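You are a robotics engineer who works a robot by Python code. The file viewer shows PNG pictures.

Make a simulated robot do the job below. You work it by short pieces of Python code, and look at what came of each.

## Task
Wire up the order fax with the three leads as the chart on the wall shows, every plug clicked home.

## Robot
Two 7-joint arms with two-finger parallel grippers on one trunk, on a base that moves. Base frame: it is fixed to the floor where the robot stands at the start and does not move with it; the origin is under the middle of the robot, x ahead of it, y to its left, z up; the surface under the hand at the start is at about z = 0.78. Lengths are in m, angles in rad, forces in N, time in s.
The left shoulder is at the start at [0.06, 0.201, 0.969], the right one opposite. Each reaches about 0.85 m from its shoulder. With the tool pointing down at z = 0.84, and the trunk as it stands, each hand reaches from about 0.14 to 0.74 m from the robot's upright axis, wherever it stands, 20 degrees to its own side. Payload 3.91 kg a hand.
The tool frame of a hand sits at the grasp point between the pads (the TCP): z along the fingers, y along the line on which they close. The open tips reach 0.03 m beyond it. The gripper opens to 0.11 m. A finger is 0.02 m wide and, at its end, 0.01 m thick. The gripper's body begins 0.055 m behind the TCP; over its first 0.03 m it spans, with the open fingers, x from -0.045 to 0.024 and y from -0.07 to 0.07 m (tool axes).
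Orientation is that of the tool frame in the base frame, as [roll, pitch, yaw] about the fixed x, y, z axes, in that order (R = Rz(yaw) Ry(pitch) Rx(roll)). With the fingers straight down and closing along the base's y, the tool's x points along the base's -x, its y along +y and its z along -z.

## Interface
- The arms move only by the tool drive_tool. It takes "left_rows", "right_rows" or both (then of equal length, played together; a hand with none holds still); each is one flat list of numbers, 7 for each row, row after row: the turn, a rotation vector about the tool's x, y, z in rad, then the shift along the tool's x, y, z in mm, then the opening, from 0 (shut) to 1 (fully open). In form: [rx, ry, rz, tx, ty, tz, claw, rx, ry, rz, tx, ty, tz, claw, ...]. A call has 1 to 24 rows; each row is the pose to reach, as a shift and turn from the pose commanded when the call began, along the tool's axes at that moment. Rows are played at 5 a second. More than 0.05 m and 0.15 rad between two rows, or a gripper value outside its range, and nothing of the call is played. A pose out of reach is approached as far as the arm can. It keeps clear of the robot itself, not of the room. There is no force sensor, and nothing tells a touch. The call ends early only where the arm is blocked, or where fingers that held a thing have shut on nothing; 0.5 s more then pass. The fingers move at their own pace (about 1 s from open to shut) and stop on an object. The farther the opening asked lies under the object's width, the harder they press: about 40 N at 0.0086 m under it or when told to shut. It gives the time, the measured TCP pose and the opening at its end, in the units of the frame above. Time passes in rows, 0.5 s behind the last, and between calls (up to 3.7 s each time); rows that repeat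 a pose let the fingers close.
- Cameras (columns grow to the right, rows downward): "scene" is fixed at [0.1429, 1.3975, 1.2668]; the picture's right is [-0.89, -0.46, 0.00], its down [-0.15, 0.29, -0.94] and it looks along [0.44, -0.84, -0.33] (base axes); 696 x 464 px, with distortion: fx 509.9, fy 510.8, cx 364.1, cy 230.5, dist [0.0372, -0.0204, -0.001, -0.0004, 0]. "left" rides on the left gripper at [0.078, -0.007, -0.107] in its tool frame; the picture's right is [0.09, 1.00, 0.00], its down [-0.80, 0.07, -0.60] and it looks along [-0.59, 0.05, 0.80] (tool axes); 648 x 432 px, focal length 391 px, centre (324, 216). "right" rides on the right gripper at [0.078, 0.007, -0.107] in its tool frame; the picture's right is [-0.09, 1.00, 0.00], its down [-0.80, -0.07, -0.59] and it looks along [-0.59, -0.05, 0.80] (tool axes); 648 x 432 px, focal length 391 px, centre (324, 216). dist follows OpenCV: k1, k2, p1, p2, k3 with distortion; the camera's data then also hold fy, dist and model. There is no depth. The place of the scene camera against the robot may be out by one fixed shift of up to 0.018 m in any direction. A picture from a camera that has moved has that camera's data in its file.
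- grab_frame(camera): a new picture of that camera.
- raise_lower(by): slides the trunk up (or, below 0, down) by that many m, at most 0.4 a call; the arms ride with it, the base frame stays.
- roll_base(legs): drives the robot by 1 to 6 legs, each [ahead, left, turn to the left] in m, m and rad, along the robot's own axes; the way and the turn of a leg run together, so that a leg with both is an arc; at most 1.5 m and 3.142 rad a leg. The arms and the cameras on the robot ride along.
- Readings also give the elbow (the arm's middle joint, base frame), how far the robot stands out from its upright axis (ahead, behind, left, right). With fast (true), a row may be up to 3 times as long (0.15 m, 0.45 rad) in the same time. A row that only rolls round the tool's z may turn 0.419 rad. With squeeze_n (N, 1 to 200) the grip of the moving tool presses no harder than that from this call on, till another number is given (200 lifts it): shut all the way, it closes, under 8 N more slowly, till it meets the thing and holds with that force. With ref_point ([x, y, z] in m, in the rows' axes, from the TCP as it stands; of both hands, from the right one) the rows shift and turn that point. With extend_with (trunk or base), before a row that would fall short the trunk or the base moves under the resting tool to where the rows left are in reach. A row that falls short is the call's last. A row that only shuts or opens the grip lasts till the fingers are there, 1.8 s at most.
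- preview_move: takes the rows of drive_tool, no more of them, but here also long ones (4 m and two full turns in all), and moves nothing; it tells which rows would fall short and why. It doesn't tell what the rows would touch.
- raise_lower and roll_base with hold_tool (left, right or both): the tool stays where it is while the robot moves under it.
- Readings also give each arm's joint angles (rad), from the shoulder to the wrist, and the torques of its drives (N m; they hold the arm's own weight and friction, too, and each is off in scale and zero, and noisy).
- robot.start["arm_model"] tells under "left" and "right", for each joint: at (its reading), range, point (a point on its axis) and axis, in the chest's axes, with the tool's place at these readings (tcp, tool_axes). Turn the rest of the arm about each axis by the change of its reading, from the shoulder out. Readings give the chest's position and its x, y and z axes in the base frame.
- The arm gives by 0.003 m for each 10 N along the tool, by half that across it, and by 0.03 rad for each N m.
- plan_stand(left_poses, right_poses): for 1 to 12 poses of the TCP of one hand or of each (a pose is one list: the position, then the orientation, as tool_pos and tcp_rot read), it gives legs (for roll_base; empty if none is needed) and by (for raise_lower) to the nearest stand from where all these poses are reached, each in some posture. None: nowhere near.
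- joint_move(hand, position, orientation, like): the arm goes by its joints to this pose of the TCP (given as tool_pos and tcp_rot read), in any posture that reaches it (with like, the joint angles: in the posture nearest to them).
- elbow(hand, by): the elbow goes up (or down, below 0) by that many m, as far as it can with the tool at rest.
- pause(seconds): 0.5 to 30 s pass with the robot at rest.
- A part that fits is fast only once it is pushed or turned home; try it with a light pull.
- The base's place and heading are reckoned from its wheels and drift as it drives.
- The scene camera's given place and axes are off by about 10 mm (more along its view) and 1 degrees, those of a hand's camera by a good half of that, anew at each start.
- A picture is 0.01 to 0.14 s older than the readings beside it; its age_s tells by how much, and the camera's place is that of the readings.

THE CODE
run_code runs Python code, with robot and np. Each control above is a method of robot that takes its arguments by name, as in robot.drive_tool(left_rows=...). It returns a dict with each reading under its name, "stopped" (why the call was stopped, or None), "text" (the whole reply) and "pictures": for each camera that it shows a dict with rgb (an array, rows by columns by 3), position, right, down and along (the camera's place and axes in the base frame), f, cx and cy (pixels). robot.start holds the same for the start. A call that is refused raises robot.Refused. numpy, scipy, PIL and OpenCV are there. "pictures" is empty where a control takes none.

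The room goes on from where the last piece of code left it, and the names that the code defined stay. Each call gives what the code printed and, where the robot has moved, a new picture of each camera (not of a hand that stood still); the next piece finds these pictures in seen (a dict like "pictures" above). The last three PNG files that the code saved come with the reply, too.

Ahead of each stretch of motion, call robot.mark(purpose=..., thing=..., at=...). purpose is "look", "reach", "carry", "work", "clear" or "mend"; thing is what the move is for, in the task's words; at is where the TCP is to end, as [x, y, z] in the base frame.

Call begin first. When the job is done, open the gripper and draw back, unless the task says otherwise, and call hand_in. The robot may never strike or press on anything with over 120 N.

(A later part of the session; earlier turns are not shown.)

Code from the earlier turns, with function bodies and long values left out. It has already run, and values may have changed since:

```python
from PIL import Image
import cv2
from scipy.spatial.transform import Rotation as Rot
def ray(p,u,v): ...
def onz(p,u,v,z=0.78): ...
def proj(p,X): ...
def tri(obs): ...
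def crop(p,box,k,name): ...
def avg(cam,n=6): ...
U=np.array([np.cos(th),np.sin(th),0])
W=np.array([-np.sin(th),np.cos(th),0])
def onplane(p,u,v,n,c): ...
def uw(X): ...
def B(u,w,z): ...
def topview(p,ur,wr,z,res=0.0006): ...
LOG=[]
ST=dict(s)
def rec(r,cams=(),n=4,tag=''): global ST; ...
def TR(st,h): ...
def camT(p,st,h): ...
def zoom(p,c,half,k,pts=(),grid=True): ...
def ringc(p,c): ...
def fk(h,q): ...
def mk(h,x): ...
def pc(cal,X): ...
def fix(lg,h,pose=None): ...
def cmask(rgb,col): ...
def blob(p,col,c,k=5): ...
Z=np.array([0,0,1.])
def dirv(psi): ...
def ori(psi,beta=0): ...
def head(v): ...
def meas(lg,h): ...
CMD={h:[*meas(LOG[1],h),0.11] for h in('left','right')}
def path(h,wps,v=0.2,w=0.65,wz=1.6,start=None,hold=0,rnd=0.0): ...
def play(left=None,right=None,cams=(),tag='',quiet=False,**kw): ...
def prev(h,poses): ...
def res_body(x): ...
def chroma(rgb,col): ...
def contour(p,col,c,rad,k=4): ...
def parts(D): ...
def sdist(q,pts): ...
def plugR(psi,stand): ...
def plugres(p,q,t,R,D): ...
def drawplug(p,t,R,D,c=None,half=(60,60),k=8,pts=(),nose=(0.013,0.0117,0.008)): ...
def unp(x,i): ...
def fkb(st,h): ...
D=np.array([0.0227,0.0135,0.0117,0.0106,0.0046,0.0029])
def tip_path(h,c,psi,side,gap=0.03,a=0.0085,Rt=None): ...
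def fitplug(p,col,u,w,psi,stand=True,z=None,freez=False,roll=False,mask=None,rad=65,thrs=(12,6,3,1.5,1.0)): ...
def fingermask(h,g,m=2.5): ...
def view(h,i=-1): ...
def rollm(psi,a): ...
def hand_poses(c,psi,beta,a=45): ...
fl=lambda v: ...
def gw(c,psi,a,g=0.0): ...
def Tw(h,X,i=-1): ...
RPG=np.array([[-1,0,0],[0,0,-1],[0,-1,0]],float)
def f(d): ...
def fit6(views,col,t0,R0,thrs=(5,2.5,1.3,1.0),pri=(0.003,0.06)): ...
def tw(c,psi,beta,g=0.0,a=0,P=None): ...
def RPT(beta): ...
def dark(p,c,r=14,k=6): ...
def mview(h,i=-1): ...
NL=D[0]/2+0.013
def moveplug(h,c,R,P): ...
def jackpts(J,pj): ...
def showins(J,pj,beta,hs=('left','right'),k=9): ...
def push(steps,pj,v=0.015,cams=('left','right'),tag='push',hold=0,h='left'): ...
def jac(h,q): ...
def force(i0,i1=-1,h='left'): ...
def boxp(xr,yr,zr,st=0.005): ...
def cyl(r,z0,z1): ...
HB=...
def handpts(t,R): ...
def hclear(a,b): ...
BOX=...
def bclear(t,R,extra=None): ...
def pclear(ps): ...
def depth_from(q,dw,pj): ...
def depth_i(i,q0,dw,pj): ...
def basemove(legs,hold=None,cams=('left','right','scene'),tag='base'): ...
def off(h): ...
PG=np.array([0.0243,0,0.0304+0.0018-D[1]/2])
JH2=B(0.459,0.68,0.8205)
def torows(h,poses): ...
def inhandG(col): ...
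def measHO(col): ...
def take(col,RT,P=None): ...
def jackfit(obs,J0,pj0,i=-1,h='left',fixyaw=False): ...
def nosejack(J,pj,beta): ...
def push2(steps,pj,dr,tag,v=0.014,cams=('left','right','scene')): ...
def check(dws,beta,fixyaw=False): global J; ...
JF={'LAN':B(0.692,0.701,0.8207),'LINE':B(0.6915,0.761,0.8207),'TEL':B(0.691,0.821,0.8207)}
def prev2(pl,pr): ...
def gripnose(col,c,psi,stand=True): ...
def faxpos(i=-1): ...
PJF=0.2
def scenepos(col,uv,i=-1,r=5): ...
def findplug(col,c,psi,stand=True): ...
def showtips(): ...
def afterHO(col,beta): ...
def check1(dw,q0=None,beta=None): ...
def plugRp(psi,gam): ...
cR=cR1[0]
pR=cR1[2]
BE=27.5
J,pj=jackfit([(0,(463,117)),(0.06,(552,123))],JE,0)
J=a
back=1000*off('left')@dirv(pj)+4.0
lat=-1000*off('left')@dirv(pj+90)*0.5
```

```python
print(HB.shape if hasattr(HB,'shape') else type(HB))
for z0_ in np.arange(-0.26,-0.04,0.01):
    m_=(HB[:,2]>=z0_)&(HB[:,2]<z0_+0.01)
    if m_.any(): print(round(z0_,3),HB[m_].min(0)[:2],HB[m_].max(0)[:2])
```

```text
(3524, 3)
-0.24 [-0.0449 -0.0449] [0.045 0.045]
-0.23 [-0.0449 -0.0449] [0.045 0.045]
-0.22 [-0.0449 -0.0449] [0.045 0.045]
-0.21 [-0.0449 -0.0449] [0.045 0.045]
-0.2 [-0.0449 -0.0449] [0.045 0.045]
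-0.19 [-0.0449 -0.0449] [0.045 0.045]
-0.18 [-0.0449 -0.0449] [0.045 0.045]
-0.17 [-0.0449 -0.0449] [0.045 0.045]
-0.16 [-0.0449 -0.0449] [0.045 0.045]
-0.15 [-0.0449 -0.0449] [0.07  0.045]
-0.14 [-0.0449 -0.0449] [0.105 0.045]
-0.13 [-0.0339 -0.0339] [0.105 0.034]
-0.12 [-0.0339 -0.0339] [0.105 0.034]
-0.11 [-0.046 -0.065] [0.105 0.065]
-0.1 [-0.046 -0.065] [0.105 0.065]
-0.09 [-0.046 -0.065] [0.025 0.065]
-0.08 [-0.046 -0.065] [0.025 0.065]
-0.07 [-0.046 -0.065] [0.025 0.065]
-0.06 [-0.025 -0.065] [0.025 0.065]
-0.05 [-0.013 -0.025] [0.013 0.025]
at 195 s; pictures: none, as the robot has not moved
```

```python
print([j['range'] for j in robot.start['arm_model']['left']['joints']] if 'joints' in robot.start['arm_model']['left'] else robot.start['arm_model']['left'])
print(LOG[-1]['pics'].keys())
tR1,RR1,psR1=findplug('red',cR,pR)
BOX['exch']=((0.462,0.606),(0.814,1.037),(0.78,1.001))
LEAN=1.5; PF=np.array([0.004,0,0.028])
def oriF(psi,lean=None,a=0): return rollm(psi,a)@ori(psi+180,-(LEAN if lean is None else lean))
def twF(c,psi,g=0.0,a=0,P=None,lean=None): R=oriF(psi,lean,a); return (c-R@(PF if P is None else P),R,g)
RPF=oriF(0).T@plugR(0,False)
for dn in(-0.004,-0.002,0.0125):
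    p_=twF(JF['TEL']+dirv(PJF)*(dn-NL),PJF); print(dn,uw(p_[0]),bclear(*p_[:2]))
for i in (43,44,46,53,54,56): print(i,LOG[i]['tag'],LOG[i]['st']['left_joint angles'],uw(LOG[i]['cmd']['left'][0]),uw(LOG[i]['cmd']['right'][0]))
```

```text
{'at': [0.20595, -0.09477, -0.07802, 1.48597, -0.34366, 1.64323, -0.32777], 'range': [[-2.25147, 2.25147], [-1.46608, 2.05949], [-2.56563, 2.56563], [0.03491, 2.6529], [-2.86234, 2.86234], [-2.00713, 2.00713], [-3.00197, 3.00197]], 'point': [[0.0589, 0.1454, -0.1507], [0.0587, 0.2005, 0.0005], [0.0492, 0.2332, 0.096], [0.027, 0.3094, 0.3189], [0.1213, 0.3415, 0.3263], [0.3216, 0.4096, 0.342], [0.3217, 0.4096, 0.272]], 'axis': [[-0.0012, 0.342, 0.9397], [-0.2041, 0.9198, -0.335], [0.0939, -0.3223, -0.942], [-0.2795, 0.8996, -0.3356], [-0.9442, -0.321, -0.0742], [-0.322, 0.9468, 0.0004], [-0.0016, -0.001, 1.0]], 'slides': [False, False, False, False, False, False, False], 'tcp': [0.3219, 0.4098, 0.137], 'tool_axes': [[-1.0, 0.0, -0.0016], [0.0, 1.0, 0.001], [0.0016, 0.001, -1.0]]}
dict_keys(['left', 'right', 'scene'])
red uwz [ 0.4829 -0.0214  0.7869] psi -88.9 roll 0.0 rms 0.22 n 214
-0.004 [0.6597 0.8233 0.8486] {'phone': 0.257, 'handset': 0.253, 'hub': 0.046, 'exch': 0.005, 'fax': 0.01, 'tray': 0.068, 'desk': 0.068}
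-0.002 [0.6617 0.8233 0.8486] {'phone': 0.257, 'handset': 0.253, 'hub': 0.047, 'exch': 0.007, 'fax': 0.008, 'tray': 0.066, 'desk': 0.068}
0.0125 [0.6762 0.8233 0.8486] {'phone': 0.257, 'handset': 0.253, 'hub': 0.056, 'exch': 0.021, 'fax': 0.003, 'tray': 0.051, 'desk': 0.068}
43 HO [-0.586, 0.251, -0.696, 1.784, 0.674, 1.131, -0.325] [0.534  0.4392 1.0161] [0.5643 0.4021 1.0179]
44 line1 [-0.044, 0.787, -0.785, 1.236, 0.347, 0.995, -0.641] [0.6522 0.7421 0.8538] [0.5783 0.3809 1.0391]
46 line3 [0.052, 0.869, -0.752, 1.063, 0.363, 1.073, -0.641] [0.6781 0.7642 0.8448] [0.5783 0.3809 1.0391]
53 HO [-0.536, 0.18, -0.546, 1.862, 0.618, 1.04, -0.253] [0.5148 0.4197 1.0182] [0.5443 0.3821 1.0179]
54 lan1 [-0.173, 0.738, -0.702, 1.377, 0.22, 0.902, -0.45] [0.6515 0.668  0.8532] [0.5583 0.3609 1.0391]
56 lan3 [-0.045, 0.815, -0.663, 1.196, 0.241, 0.99, -0.497] [0.6774 0.7055 0.8458] [0.5583 0.3609 1.0391]
at 195 s; pictures: b.png
```

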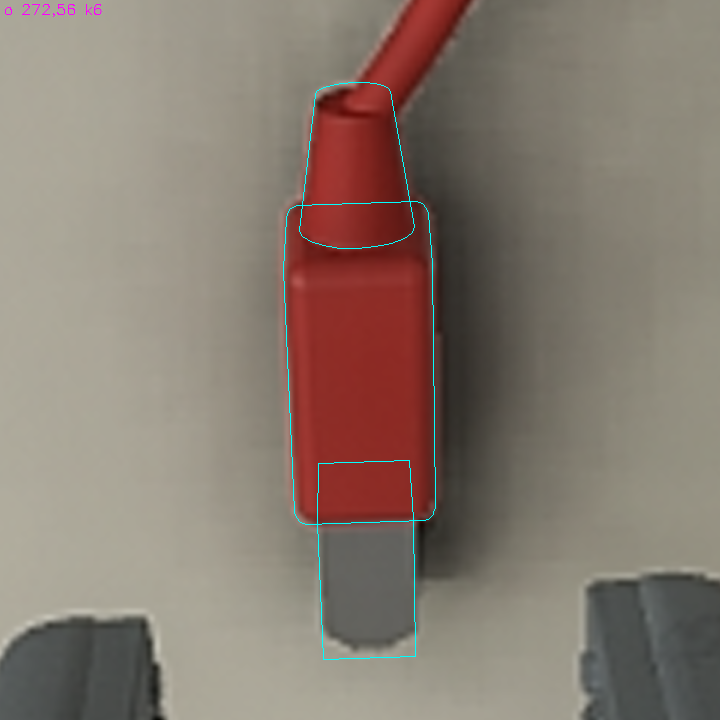

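```python
LEAN=1.2; RPF=oriF(0).T@plugR(0,False)
p,R,g=CMD['left']; p1=p+dirv(pj)*0.004
plA=[(p1,R,0.0),(p1,R,0.028),(p1,R,0.028),(p1,R,0.028)]
plB=path('left',[(p1+0.06*Z-0.015*U,R,0.028,0.12),(B(0.405,0.80,0.945),ori(28,18),0.034),(B(0.447,0.71,0.965),ori(88,2),0.034)],start=plA[-1],w=0.7)
Rg=ori(psR1); pg=tR1-Rg@PG+0.5*off('right')
prB=path('right',[(pg+0.014*Z,Rg,0.024,0.06),(pg,Rg,0.024,0.04)])
print(len(plB),len(prB))
prB=prB+[(pg,Rg,0.0)]*max(4,len(plB)-len(prB))
assert prev2(plA+plB,[tuple(CMD['right'])]*len(plA)+prB)
print([bclear(*q_[:2])['exch'] for q_ in plB])
assert min(bclear(*q_[:2])['exch'] for q_ in plB[3:])>0.012
robot.mark(purpose='clear',thing='green plug in exchange EXT 3',at=fl(plB[-1][0]))
play(left=plA,tag='open'); assert ST['left_finger_gap']>0.022
robot.mark(purpose='reach',thing='red lead free plug',at=fl(pg))
play(left=plB,right=prB,cams=('left','right','scene'),tag='gripR1',squeeze_n=40)
assert 0.005<ST['right_finger_gap']<0.009
print(inhandG('red'))
V=mview('left'); pE=2.1; tP=J+dirv(pE)*(0.0125-NL)
Image.fromarray(np.hstack([zoom(V,proj(V,tP)[0],(40,30),10),drawplug(V,tP,plugR(pE,False),D,half=(40,30),k=10)])).save('a.png')
```

```text
16 8
n 20 hands 0.553 L {'exch': 0.015} R {'desk': 0.031}
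every row is in reach
[0.016, 0.02, 0.026, 0.029, 0.027, 0.028, 0.036, 0.037, 0.037, 0.039, 0.043, 0.047, 0.053, 0.06, 0.066, 0.068]
69 open left uwz [0.4375 0.8593 0.8451] err mm [ 2.  -0.9 -1.3] rot [ 0.0012 -0.004   0.0035] gap 0.0277 q [-1.162, -0.564, -1.84, 1.838, -0.695, 0.609, -0.473] tq [-0.86, 14.11, 2.99, -3.92, 0.2, -0.42, -0.02] chest [0.0102, 0.3297, 0.9688]
70 gripR1 left uwz [0.4473 0.7099 0.9649] err mm [ 0.3 -0.1 -0.1] rot [ 0.0045 -0.0035  0.0014] gap 0.0349 q [-0.349, 0.042, -0.728, 1.81, -0.36, 1.169, 1.295] tq [-2.97, -4.16, 0.91, -6.42, 0.03, -0.08, -0.03] chest [0.0106, 0.3293, 0.9688]
70 gripR1 right uwz [ 0.4834 -0.0469  0.8127] err mm [-0.1  0.1  1.2] rot [-0.0008 -0.0032 -0.0006] gap 0.0067 q [-0.518, 0.794, -1.25, 1.901, 0.63, 0.815, 0.585] tq [-4.57, -11.05, -1.23, -4.43, 0.07, -0.04, -0.02] chest [0.0106, 0.3293, 0.9688]
fit6 d(plug axes) mm [0.32 1.19 0.  ] rot deg [-0.4 -0.3 -7.3] rms 0.24 [295]
[ 0.024  -0.      0.0241]
at 201 s; pictures: scene, right, left, a.png
```

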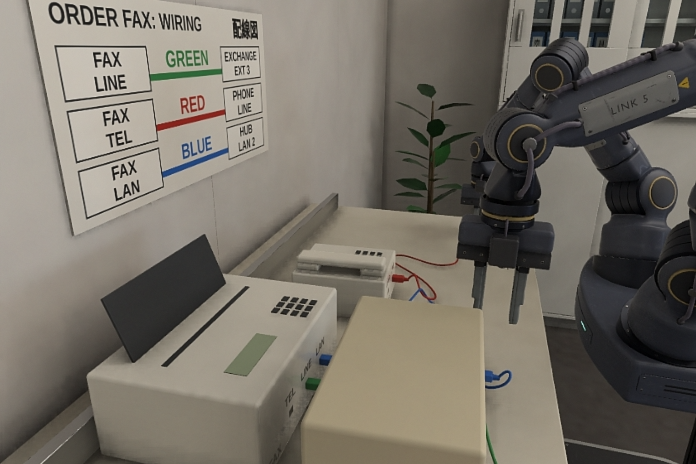

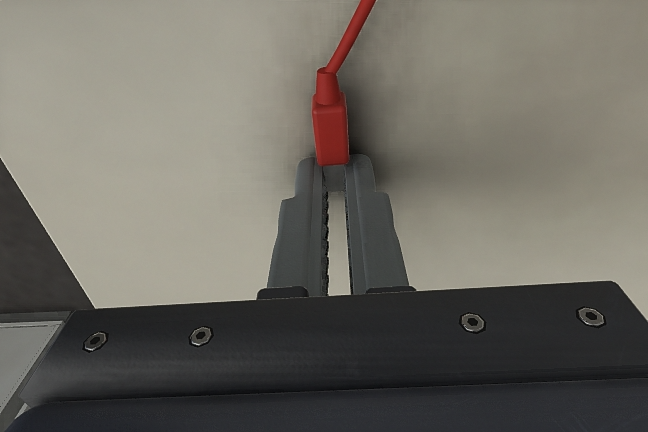

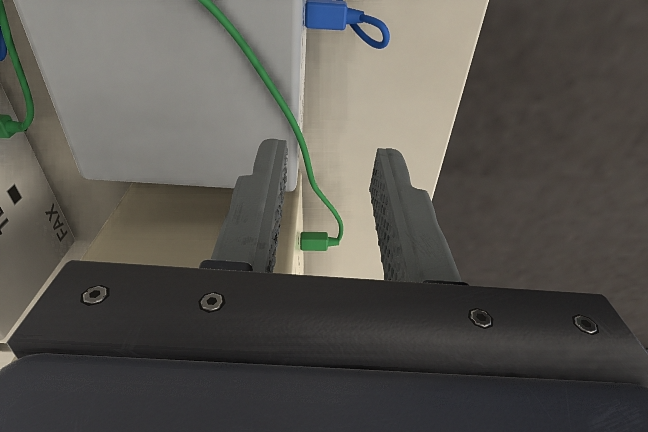

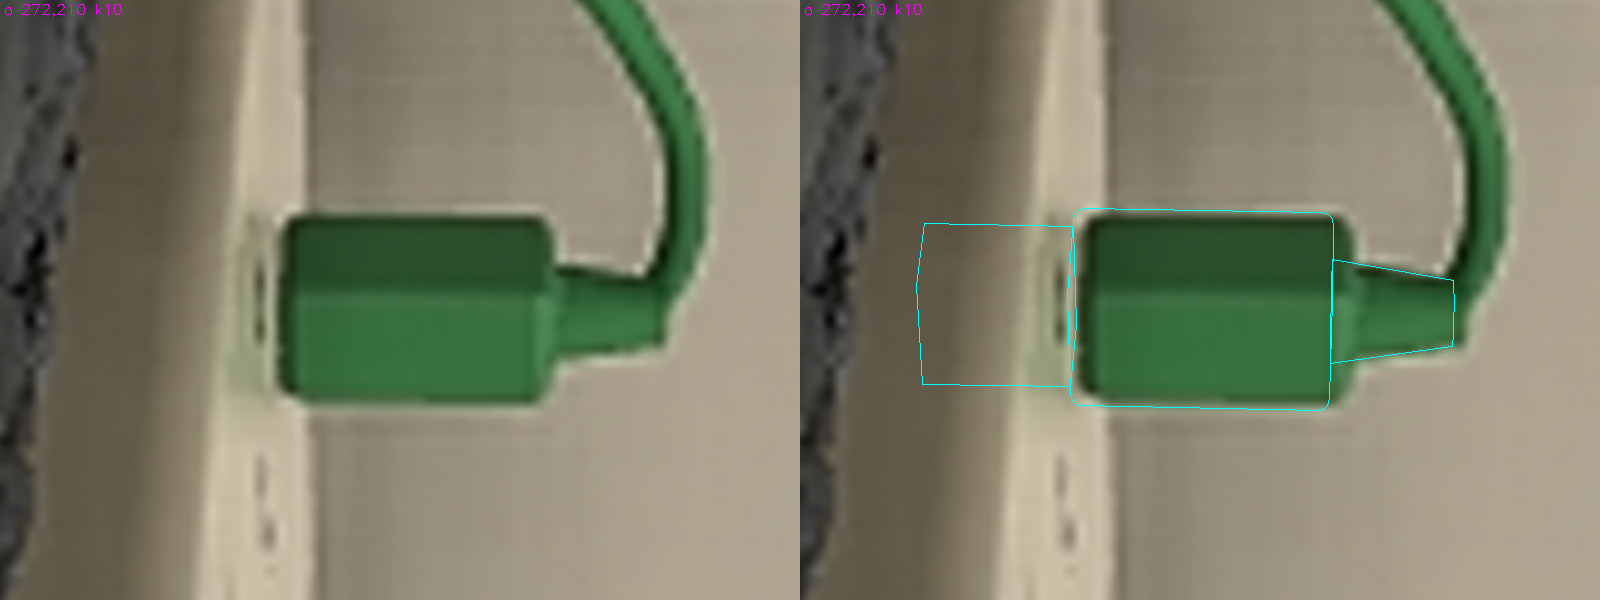

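```python
Vb=dict(mview('left')); Vb['rgb']=avg('left',10)['rgb']
print(uw(Vb['position']))
a1=zoom(Vb,(325,20),(35,20),16); a2=zoom(Vb,(312,240),(20,11),28)
Image.fromarray(np.vstack([a1,a2])).save('a.png')
tm,Rm=meas(LOG[-1],'right'); t_,R_=fit6([(mview('right'),None)],'red',tm+Rm@PG,Rm@RPG)
Image.fromarray(np.hstack([drawplug(mview('right'),t_,R_,D,half=(40,70),k=7),zoom(mview('right',51),proj(mview('right'),t_)[0],(40,70),7),zoom(mview('right',41),proj(mview('right'),t_)[0],(40,70),7)])).save('b.png')
```

```text
[0.4535 0.6255 1.0726]
fit6 d(plug axes) mm [0.32 1.19 0.  ] rot deg [-0.4 -0.3 -7.3] rms 0.24 [295]
at 201 s; pictures: a.png, b.png
```

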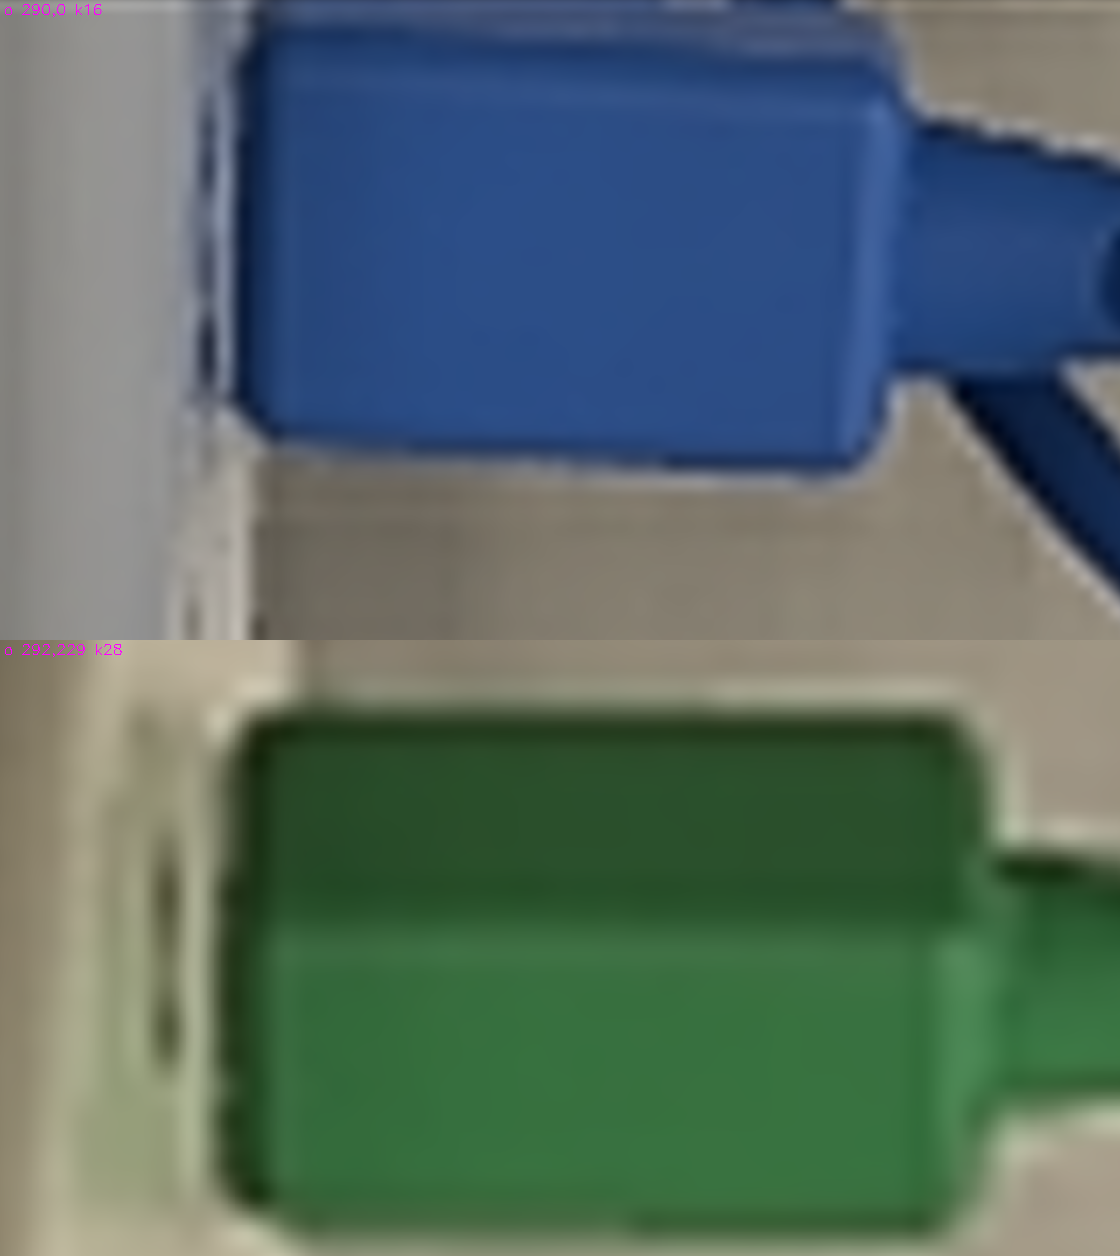

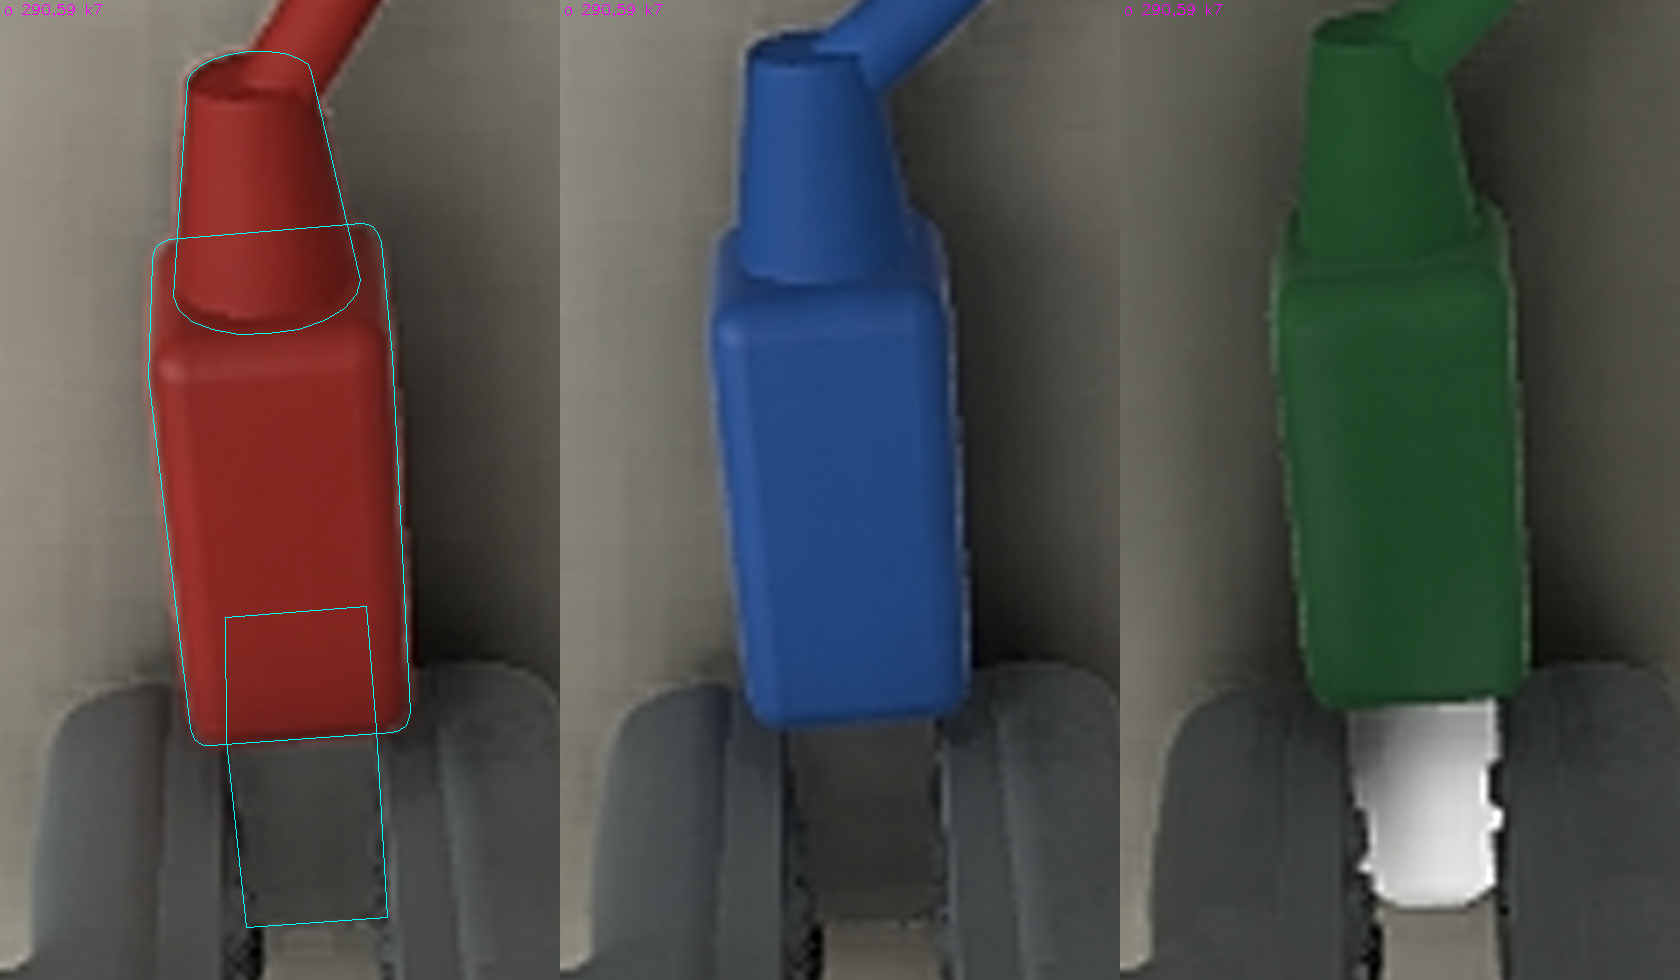

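```python
def rect(V,c,psi,z,ur=(-0.008,0.04),wr=(-0.035,0.035),s=0.0001):
    a=np.arange(*ur,s); b=np.arange(*wr,s); A_,B2=np.meshgrid(a,b)
    X=c[None]-A_.ravel()[:,None]*dirv(psi)+B2.ravel()[:,None]*dirv(psi+90); X[:,2]=z
    q=proj(V,X).reshape(*A_.shape,2).astype(np.float32)
    return cv2.remap(V['rgb'],q[...,0],q[...,1],cv2.INTER_CUBIC),a,b
print(uw(JH2) if np.ndim(JH2)==1 else JH2)
cb=onz(Vb,304,15,0.8266); print(uw(cb))
out=[]
for nm,c,ps_ in(('green',J,2.1),('blue',cb,0.0)):
    for z in(0.843,0.8207,0.8266):
        im,a,b=rect(Vb,c,ps_,z); g=im.astype(float).mean(2)
        if z==0.843:
            for lo,hi in((-0.004,0.008),(0.012,0.022)):
                pr_=g[(b>lo)&(b<hi)].mean(0); m_=(a>-0.002)&(a<0.0025); print(nm,'label',lo,round(1000*a[m_][np.argmin(pr_[m_])],2))
        else:
            pr_=g[(b>-0.004)&(b<0.004)].mean(0); m_=(a>-0.002)&(a<0.005)
            print(nm,z,[(round(1000*x,1),int(y)) for x,y in zip(a[m_][::3],pr_[m_][::3])])
        if z!=0.8266: out.append(im)
Image.fromarray(np.hstack(out)).save('a.png')
```

```text
[0.459  0.68   0.8205]
[0.4637 0.6786 0.8266]
green label -0.004 0.9
green label 0.012 -1.9
green 0.8207 [(np.float64(-1.9), 143), (np.float64(-1.6), 148), (np.float64(-1.3), 137), (np.float64(-1.0), 113), (np.float64(-0.7), 93), (np.float64(-0.4), 99), (np.float64(-0.1), 133), (np.float64(0.2), 159), (np.float64(0.5), 149), (np.float64(0.8), 112), (np.float64(1.1), 71), (np.float64(1.4), 46), (np.float64(1.7), 40), (np.float64(2.0), 42), (np.float64(2.3), 46), (np.float64(2.6), 54), (np.float64(2.9), 63), (np.float64(3.2), 66), (np.float64(3.5), 65), (np.float64(3.8), 63), (np.float64(4.1), 63), (np.float64(4.4), 63), (np.float64(4.7), 63), (np.float64(5.0), 63)]
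green 0.8266 [(np.float64(-1.9), 142), (np.float64(-1.6), 143), (np.float64(-1.3), 147), (np.float64(-1.0), 145), (np.float64(-0.7), 133), (np.float64(-0.4), 121), (np.float64(-0.1), 122), (np.float64(0.2), 142), (np.float64(0.5), 160), (np.float64(0.8), 149), (np.float64(1.1), 114), (np.float64(1.4), 75), (np.float64(1.7), 48), (np.float64(2.0), 41), (np.float64(2.3), 44), (np.float64(2.6), 50), (np.float64(2.9), 61), (np.float64(3.2), 72), (np.float64(3.5), 75), (np.float64(3.8), 73), (np.float64(4.1), 71), (np.float64(4.4), 71), (np.float64(4.7), 71), (np.float64(5.0), 71)]
blue label -0.004 2.3
blue label 0.012 2.4
blue 0.8207 [(np.float64(-1.9), 144), (np.float64(-1.6), 139), (np.float64(-1.3), 120), (np.float64(-1.0), 96), (np.float64(-0.7), 102), (np.float64(-0.4), 133), (np.float64(-0.1), 116), (np.float64(0.2), 63), (np.float64(0.5), 35), (np.float64(0.8), 40), (np.float64(1.1), 48), (np.float64(1.4), 58), (np.float64(1.7), 68), (np.float64(2.0), 75), (np.float64(2.3), 77), (np.float64(2.6), 76), (np.float64(2.9), 76), (np.float64(3.2), 76), (np.float64(3.5), 77), (np.float64(3.8), 77), (np.float64(4.1), 78), (np.float64(4.4), 78), (np.float64(4.7), 79), (np.float64(5.0), 80)]
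blue 0.8266 [(np.float64(-1.9), 146), (np.float64(-1.6), 143), (np.float64(-1.3), 138), (np.float64(-1.0), 116), (np.float64(-0.7), 88), (np.float64(-0.4), 98), (np.float64(-0.1), 134), (np.float64(0.2), 112), (np.float64(0.5), 55), (np.float64(0.8), 33), (np.float64(1.1), 43), (np.float64(1.4), 52), (np.float64(1.7), 61), (np.float64(2.0), 71), (np.float64(2.3), 77), (np.float64(2.6), 78), (np.float64(2.9), 76), (np.float64(3.2), 76), (np.float64(3.5), 77), (np.float64(3.8), 77), (np.float64(4.1), 78), (np.float64(4.4), 78), (np.float64(4.7), 79), (np.float64(5.0), 79)]
at 201 s; pictures: a.png
```

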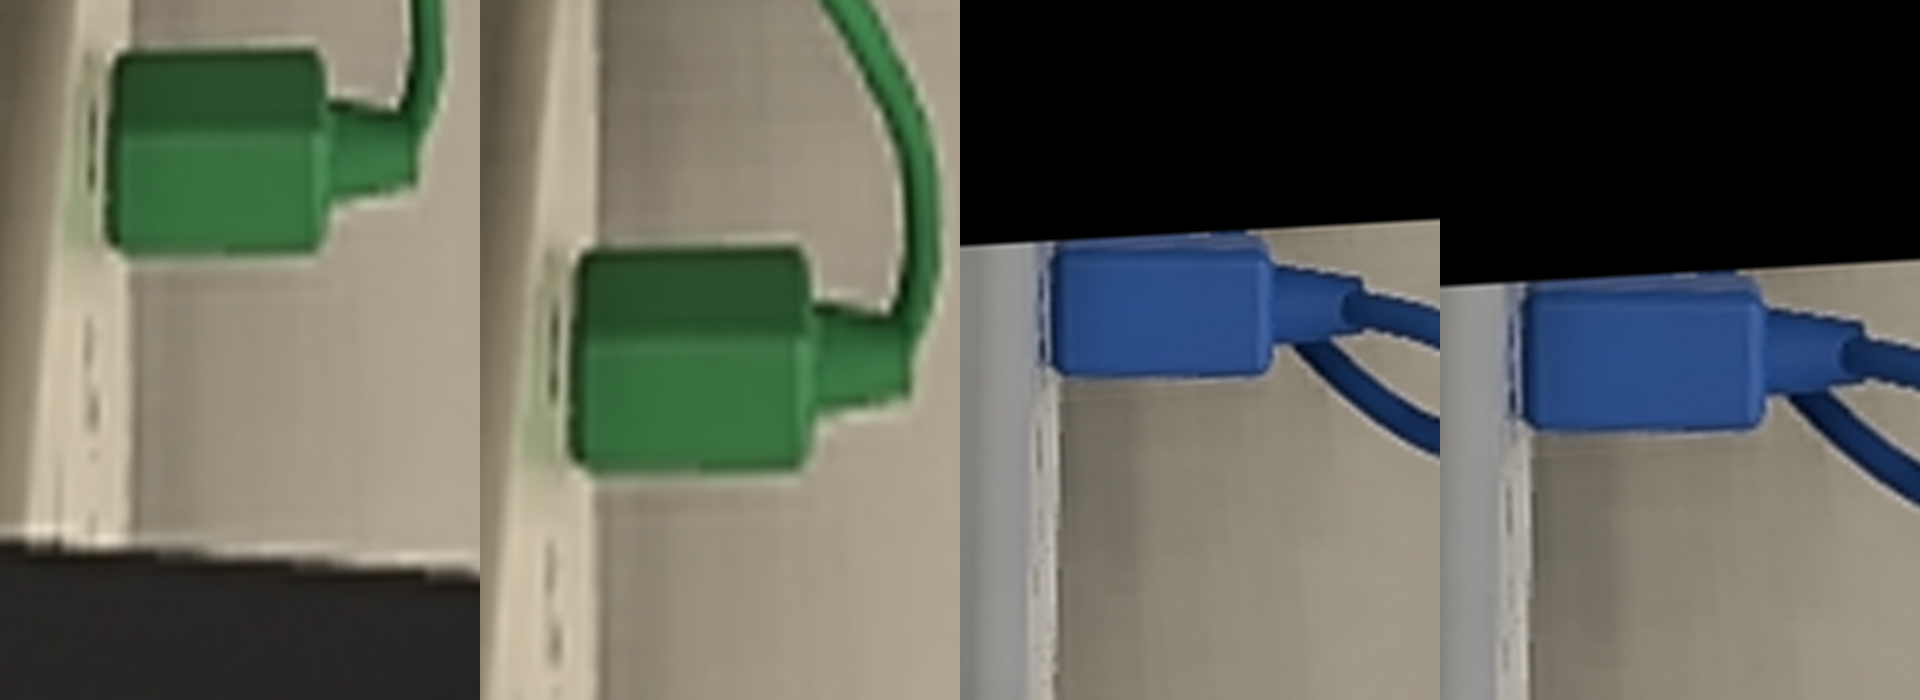

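```python
cH=B(0.54,0.44,1.0)
c0_=CMD['right'][0]+CMD['right'][1]@PG
pr=path('right',[gw(c0_+0.04*Z+0.005*W,psR1,0)+(0.1,),gw(B(0.52,0.13,0.93),-60,8),gw(B(0.53,0.29,0.99),-28,27),gw(cH,0,45)],v=0.18)
RPin=Rm.T@R_   # plug frame in the right hand
RPh=gw(cH,0,45)[1]@RPin; RT=RPh@RPF.T; tT=cH-RT@PF
print(uw(RPh[:,0]),uw(RPh[:,2]),uw(RT[:,0]),uw(RT[:,2]))
pl=path('left',[(tT-0.11*RT[:,2],RT,0.034),(tT-0.04*RT[:,2],RT,0.034,0.07)],v=0.1,w=0.5)
print(len(pl),len(pr),hclear((tT,RT),gw(cH,0,45)))
print(prev2(pl,pr))
```

```text
[ 0.9918  0.0867 -0.0941] [-0.0044 -0.7118 -0.7024] [ 0.9915  0.0718 -0.1088] [0.0252 0.7135 0.7002]
33 19 0.003376825847558227
n 33 hands 0.042 L {'phone': 0.011, 'desk': -0.04} R {'desk': 0.036}
left hand would fall short: row 10, 11, 12, 13, 14, 15, 16, 17, 18, 19, 20, 21, 22, 23, 24 (row 10: the arm would meet the other arm; short by 0.004 m and 0.017 rad; another posture of the arm reaches the last pose; with extend_with the robot looks for a place from which the rows are in reach)
False
at 201 s; pictures: scene
```

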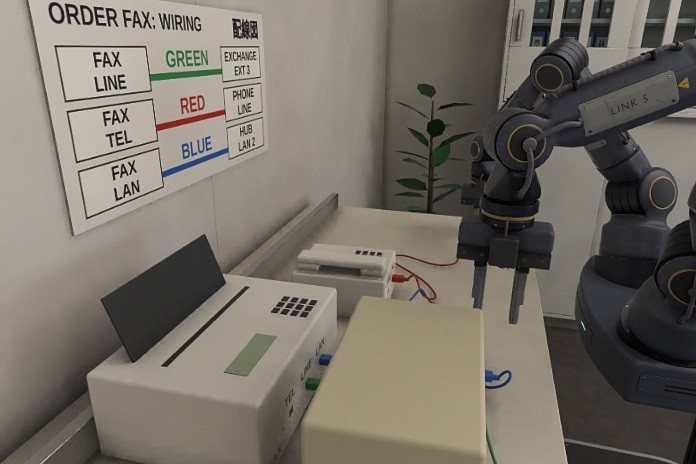

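```python
FX=np.diag([1.,-1,-1]); PH=-8
pr=path('right',[gw(c0_+0.04*Z+0.005*W,psR1,0)+(0.1,),gw(B(0.52,0.13,0.93),-62,8),gw(B(0.53,0.29,0.99),-34,27),gw(cH,PH,45)],v=0.18)
RPh=gw(cH,PH,45)[1]@RPin@FX; RT=RPh@RPF.T; tT=cH-RT@PF
print(uw(RPh[:,0]),uw(RPh[:,2]),uw(RT[:,0]),uw(RT[:,2]))
pl=path('left',[(tT-0.11*RT[:,2],RT,0.034),(tT-0.04*RT[:,2],RT,0.034,0.07)],v=0.1,w=0.6)
print(len(pl),len(pr),hclear((tT,RT),gw(cH,PH,45)))
ok=prev2(pl,pr); print(ok)
print(prev2(pl+path('left',[(tT,RT,0.026)],start=pl[-1]),pr))
```

```text
[ 0.9942 -0.0522 -0.0941] [0.1035 0.7043 0.7024] [ 0.9961 -0.0374 -0.0794] [-0.0826 -0.7052 -0.7042]
22 19 0.0037521973049401704
n 22 hands 0.043 L {} R {'desk': 0.036}
every row is in reach
True
n 24 hands 0.004 L {} R {'desk': 0.036}
every row is in reach
True
at 201 s; pictures: scene
```

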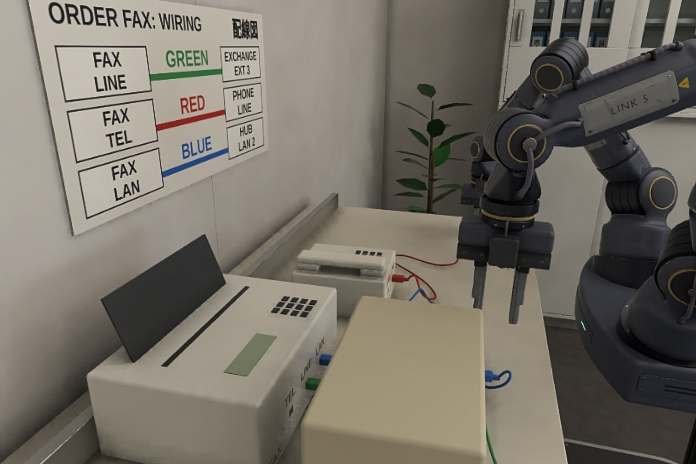

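```python
assert ok
robot.mark(purpose='carry',thing='red lead free plug (to the left hand)',at=fl(pr[-1][0]))
play(left=pl,right=pr,cams=('left','right','scene'),tag='preHO')
tm,Rm=meas(LOG[-1],'right'); tPr,RPr=fit6([(mview('right'),None)],'red',tm+Rm@np.array([0.024,0,0.0241]),Rm@RPin,pri=(0.001,0.03))
print(Rm.T@(tPr-tm),np.degrees(Rot.from_matrix(RPG.T@Rm.T@RPr).as_rotvec()))
Image.fromarray(np.hstack([drawplug(mview('left'),tPr,RPr,D,half=(50,60),k=8),drawplug(mview('right'),tPr,RPr,D,half=(50,60),k=8)])).save('a.png')
showtips()
```

```text
71 preHO left uwz [0.5412 0.4887 1.0483] err mm [-0.4  0.6  0.1] rot [-0.0047 -0.004   0.0038] gap 0.0349 q [-0.487, 0.4, -0.803, 1.48, 0.677, 1.604, 2.803] tq [-4.72, -9.34, 0.26, -7.0, 0.96, 0.18, -0.07] chest [0.0111, 0.3289, 0.968]
71 preHO right uwz [0.5616 0.419  1.0194] err mm [0.  0.1 1.5] rot [-0.0024 -0.0021  0.0014] gap 0.0067 q [-0.991, 0.682, -0.726, 1.524, 0.976, 1.009, 0.026] tq [-4.35, -13.97, -0.16, -8.37, 0.59, 0.16, 0.06] chest [0.0111, 0.3289, 0.968]
fit6 d(plug axes) mm [ 0.46 -0.9  -0.1 ] rot deg [-0.  -0.1  1.3] rms 0.23 [299]
[0.0237 0.0001 0.0251] [-0.396  -0.3729 -6.095 ]
at 206 s; pictures: scene, right, left, a.png, c.png
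```

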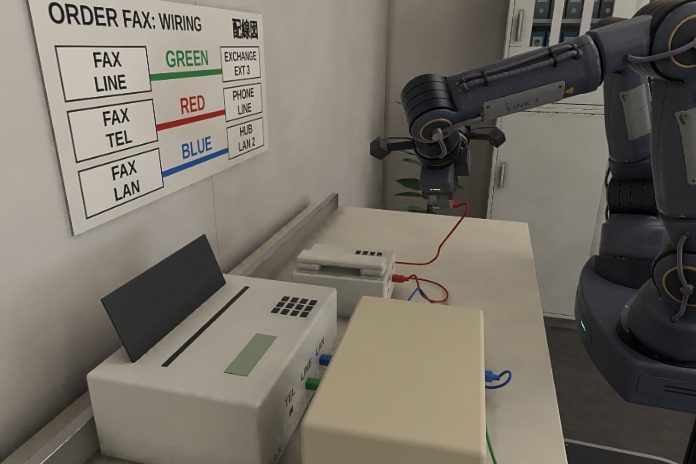

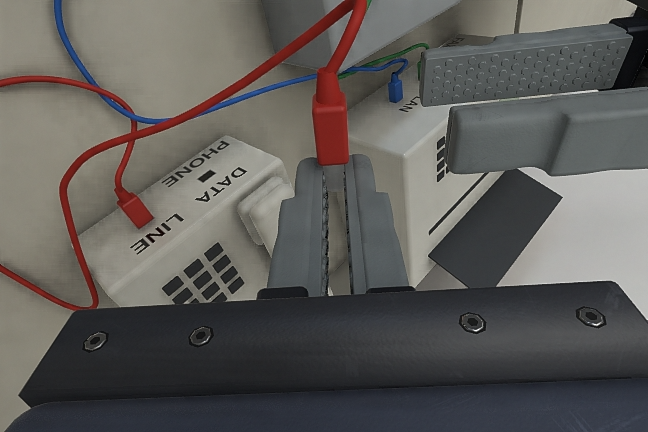

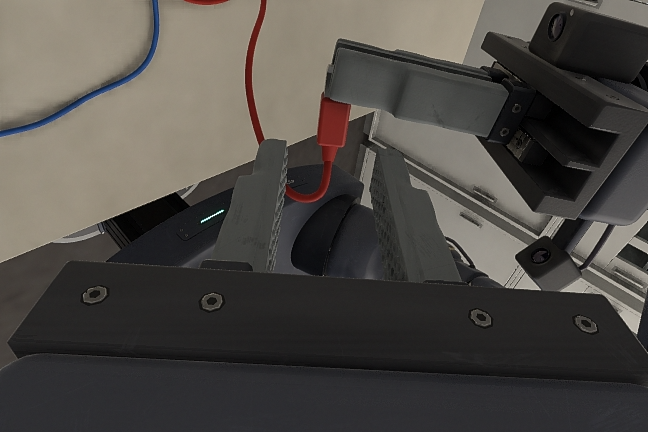

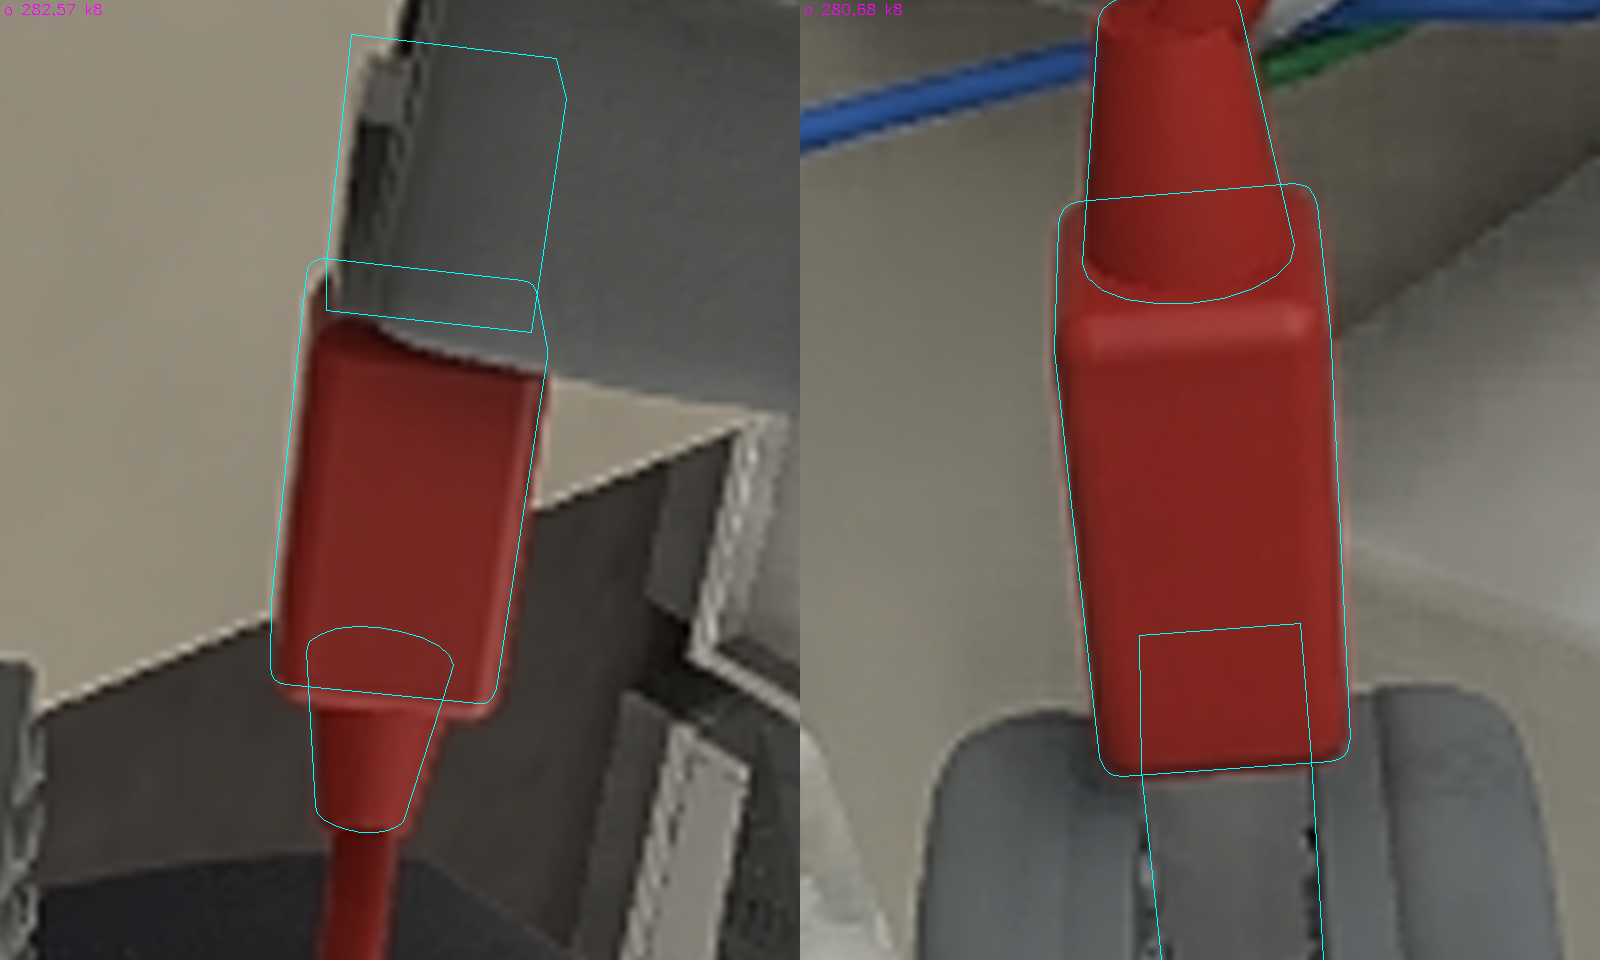

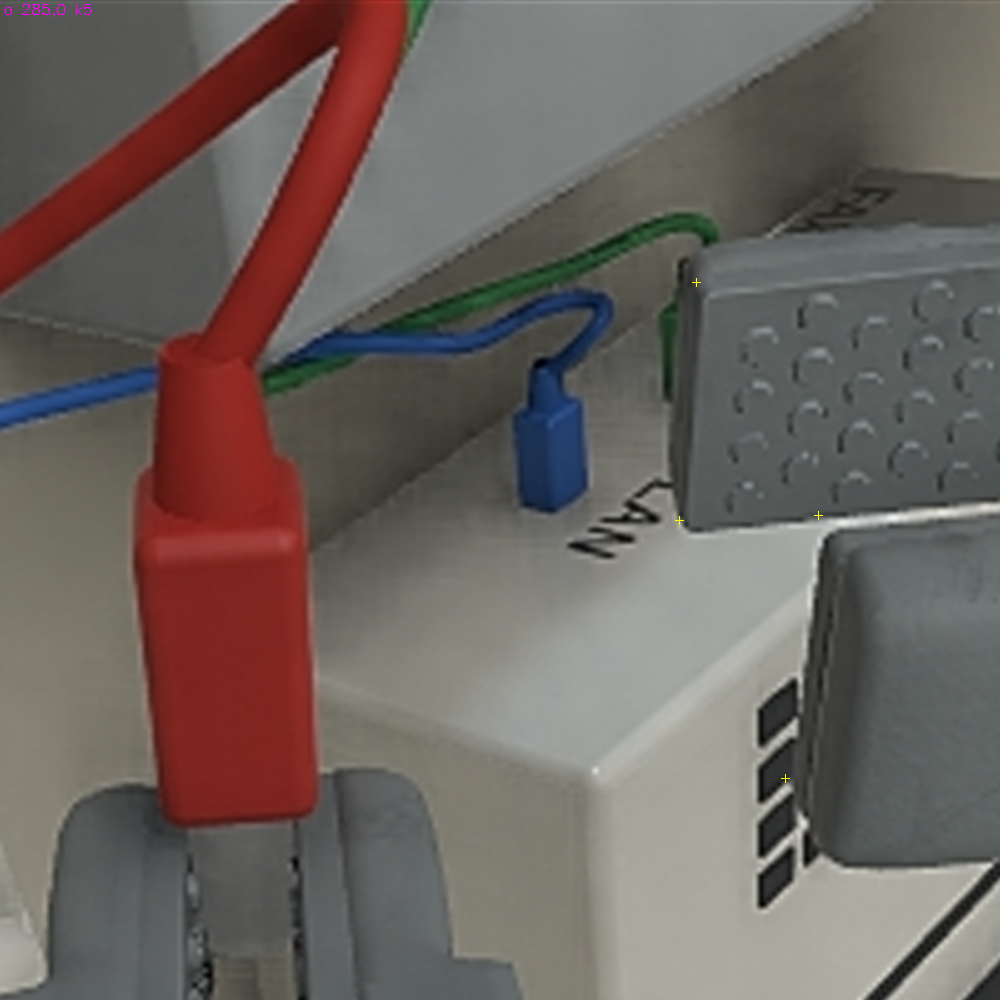

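```python
V=mview('left')
t2,R2=fit6([(V,lambda q:q[:,1]>108)],'red',tPr,RPr,thrs=(5,2.5,1.3,1.0),pri=(0.001,0.01))
d=t2-V['position']; t3=V['position']+d/np.linalg.norm(d)*np.linalg.norm(tPr-V['position']); print(1000*RPr.T@(t3-tPr))
tPl=0.65*t3+0.35*tPr
tl_,Rl_=meas(LOG[-1],'left')
RT=Rot.from_matrix([R2,RPr]).mean().as_matrix()@FX@RPF.T
print(np.degrees(Rot.from_matrix(CMD['left'][1].T@RT).as_rotvec()))
tT2=tPl-RT@PF+off('left')
pts=[tm+Rm@[x,y,z] for x in(-0.024,0.024) for y in(-0.065,0.065) for z in(-0.055,)]+[tm+Rm@[x,0.02,-0.04] for x in(-0.013,0.013)]+[tm+Rm@[-0.045,0.02,z] for z in(-0.065,-0.085)]
Image.fromarray(zoom(V,(540,130),(108,130),4,proj(V,pts))).save('b.png')
robot.mark(purpose='reach',thing='red lead plug (take it from the right hand)',at=fl(tT2))
play(left=path('left',[(tT2,RT,0.026,0.05)])+[(tT2,RT,0.0)],cams=('left','right'),tag='HO',squeeze_n=60)
Image.fromarray(np.hstack([zoom(LOG[-1]['pics'][h],c,(50,70),7) for h,c in(('left',(327,150)),('right',(329,127)))])).save('a.png')
```

```text
fit6 d(plug axes) mm [-1.22  0.48  0.35] rot deg [-0.1 -0.  -0. ] rms 0.22 [153]
[-0.9206  0.4253 -0.3993]
[ 0.038  -0.1746  1.3633]
72 HO left uwz [0.539  0.4587 1.0229] err mm [ 0.  -0.7  0.8] rot [-0.0019 -0.0051  0.0002] gap 0.0129 q [-0.524, 0.419, -0.777, 1.567, 0.695, 1.501, 2.772] tq [-5.37, -10.08, 0.11, -6.48, 0.92, 0.27, -0.05] chest [0.0112, 0.3288, 0.968]
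at 208 s; pictures: scene, left, b.png, a.png
```

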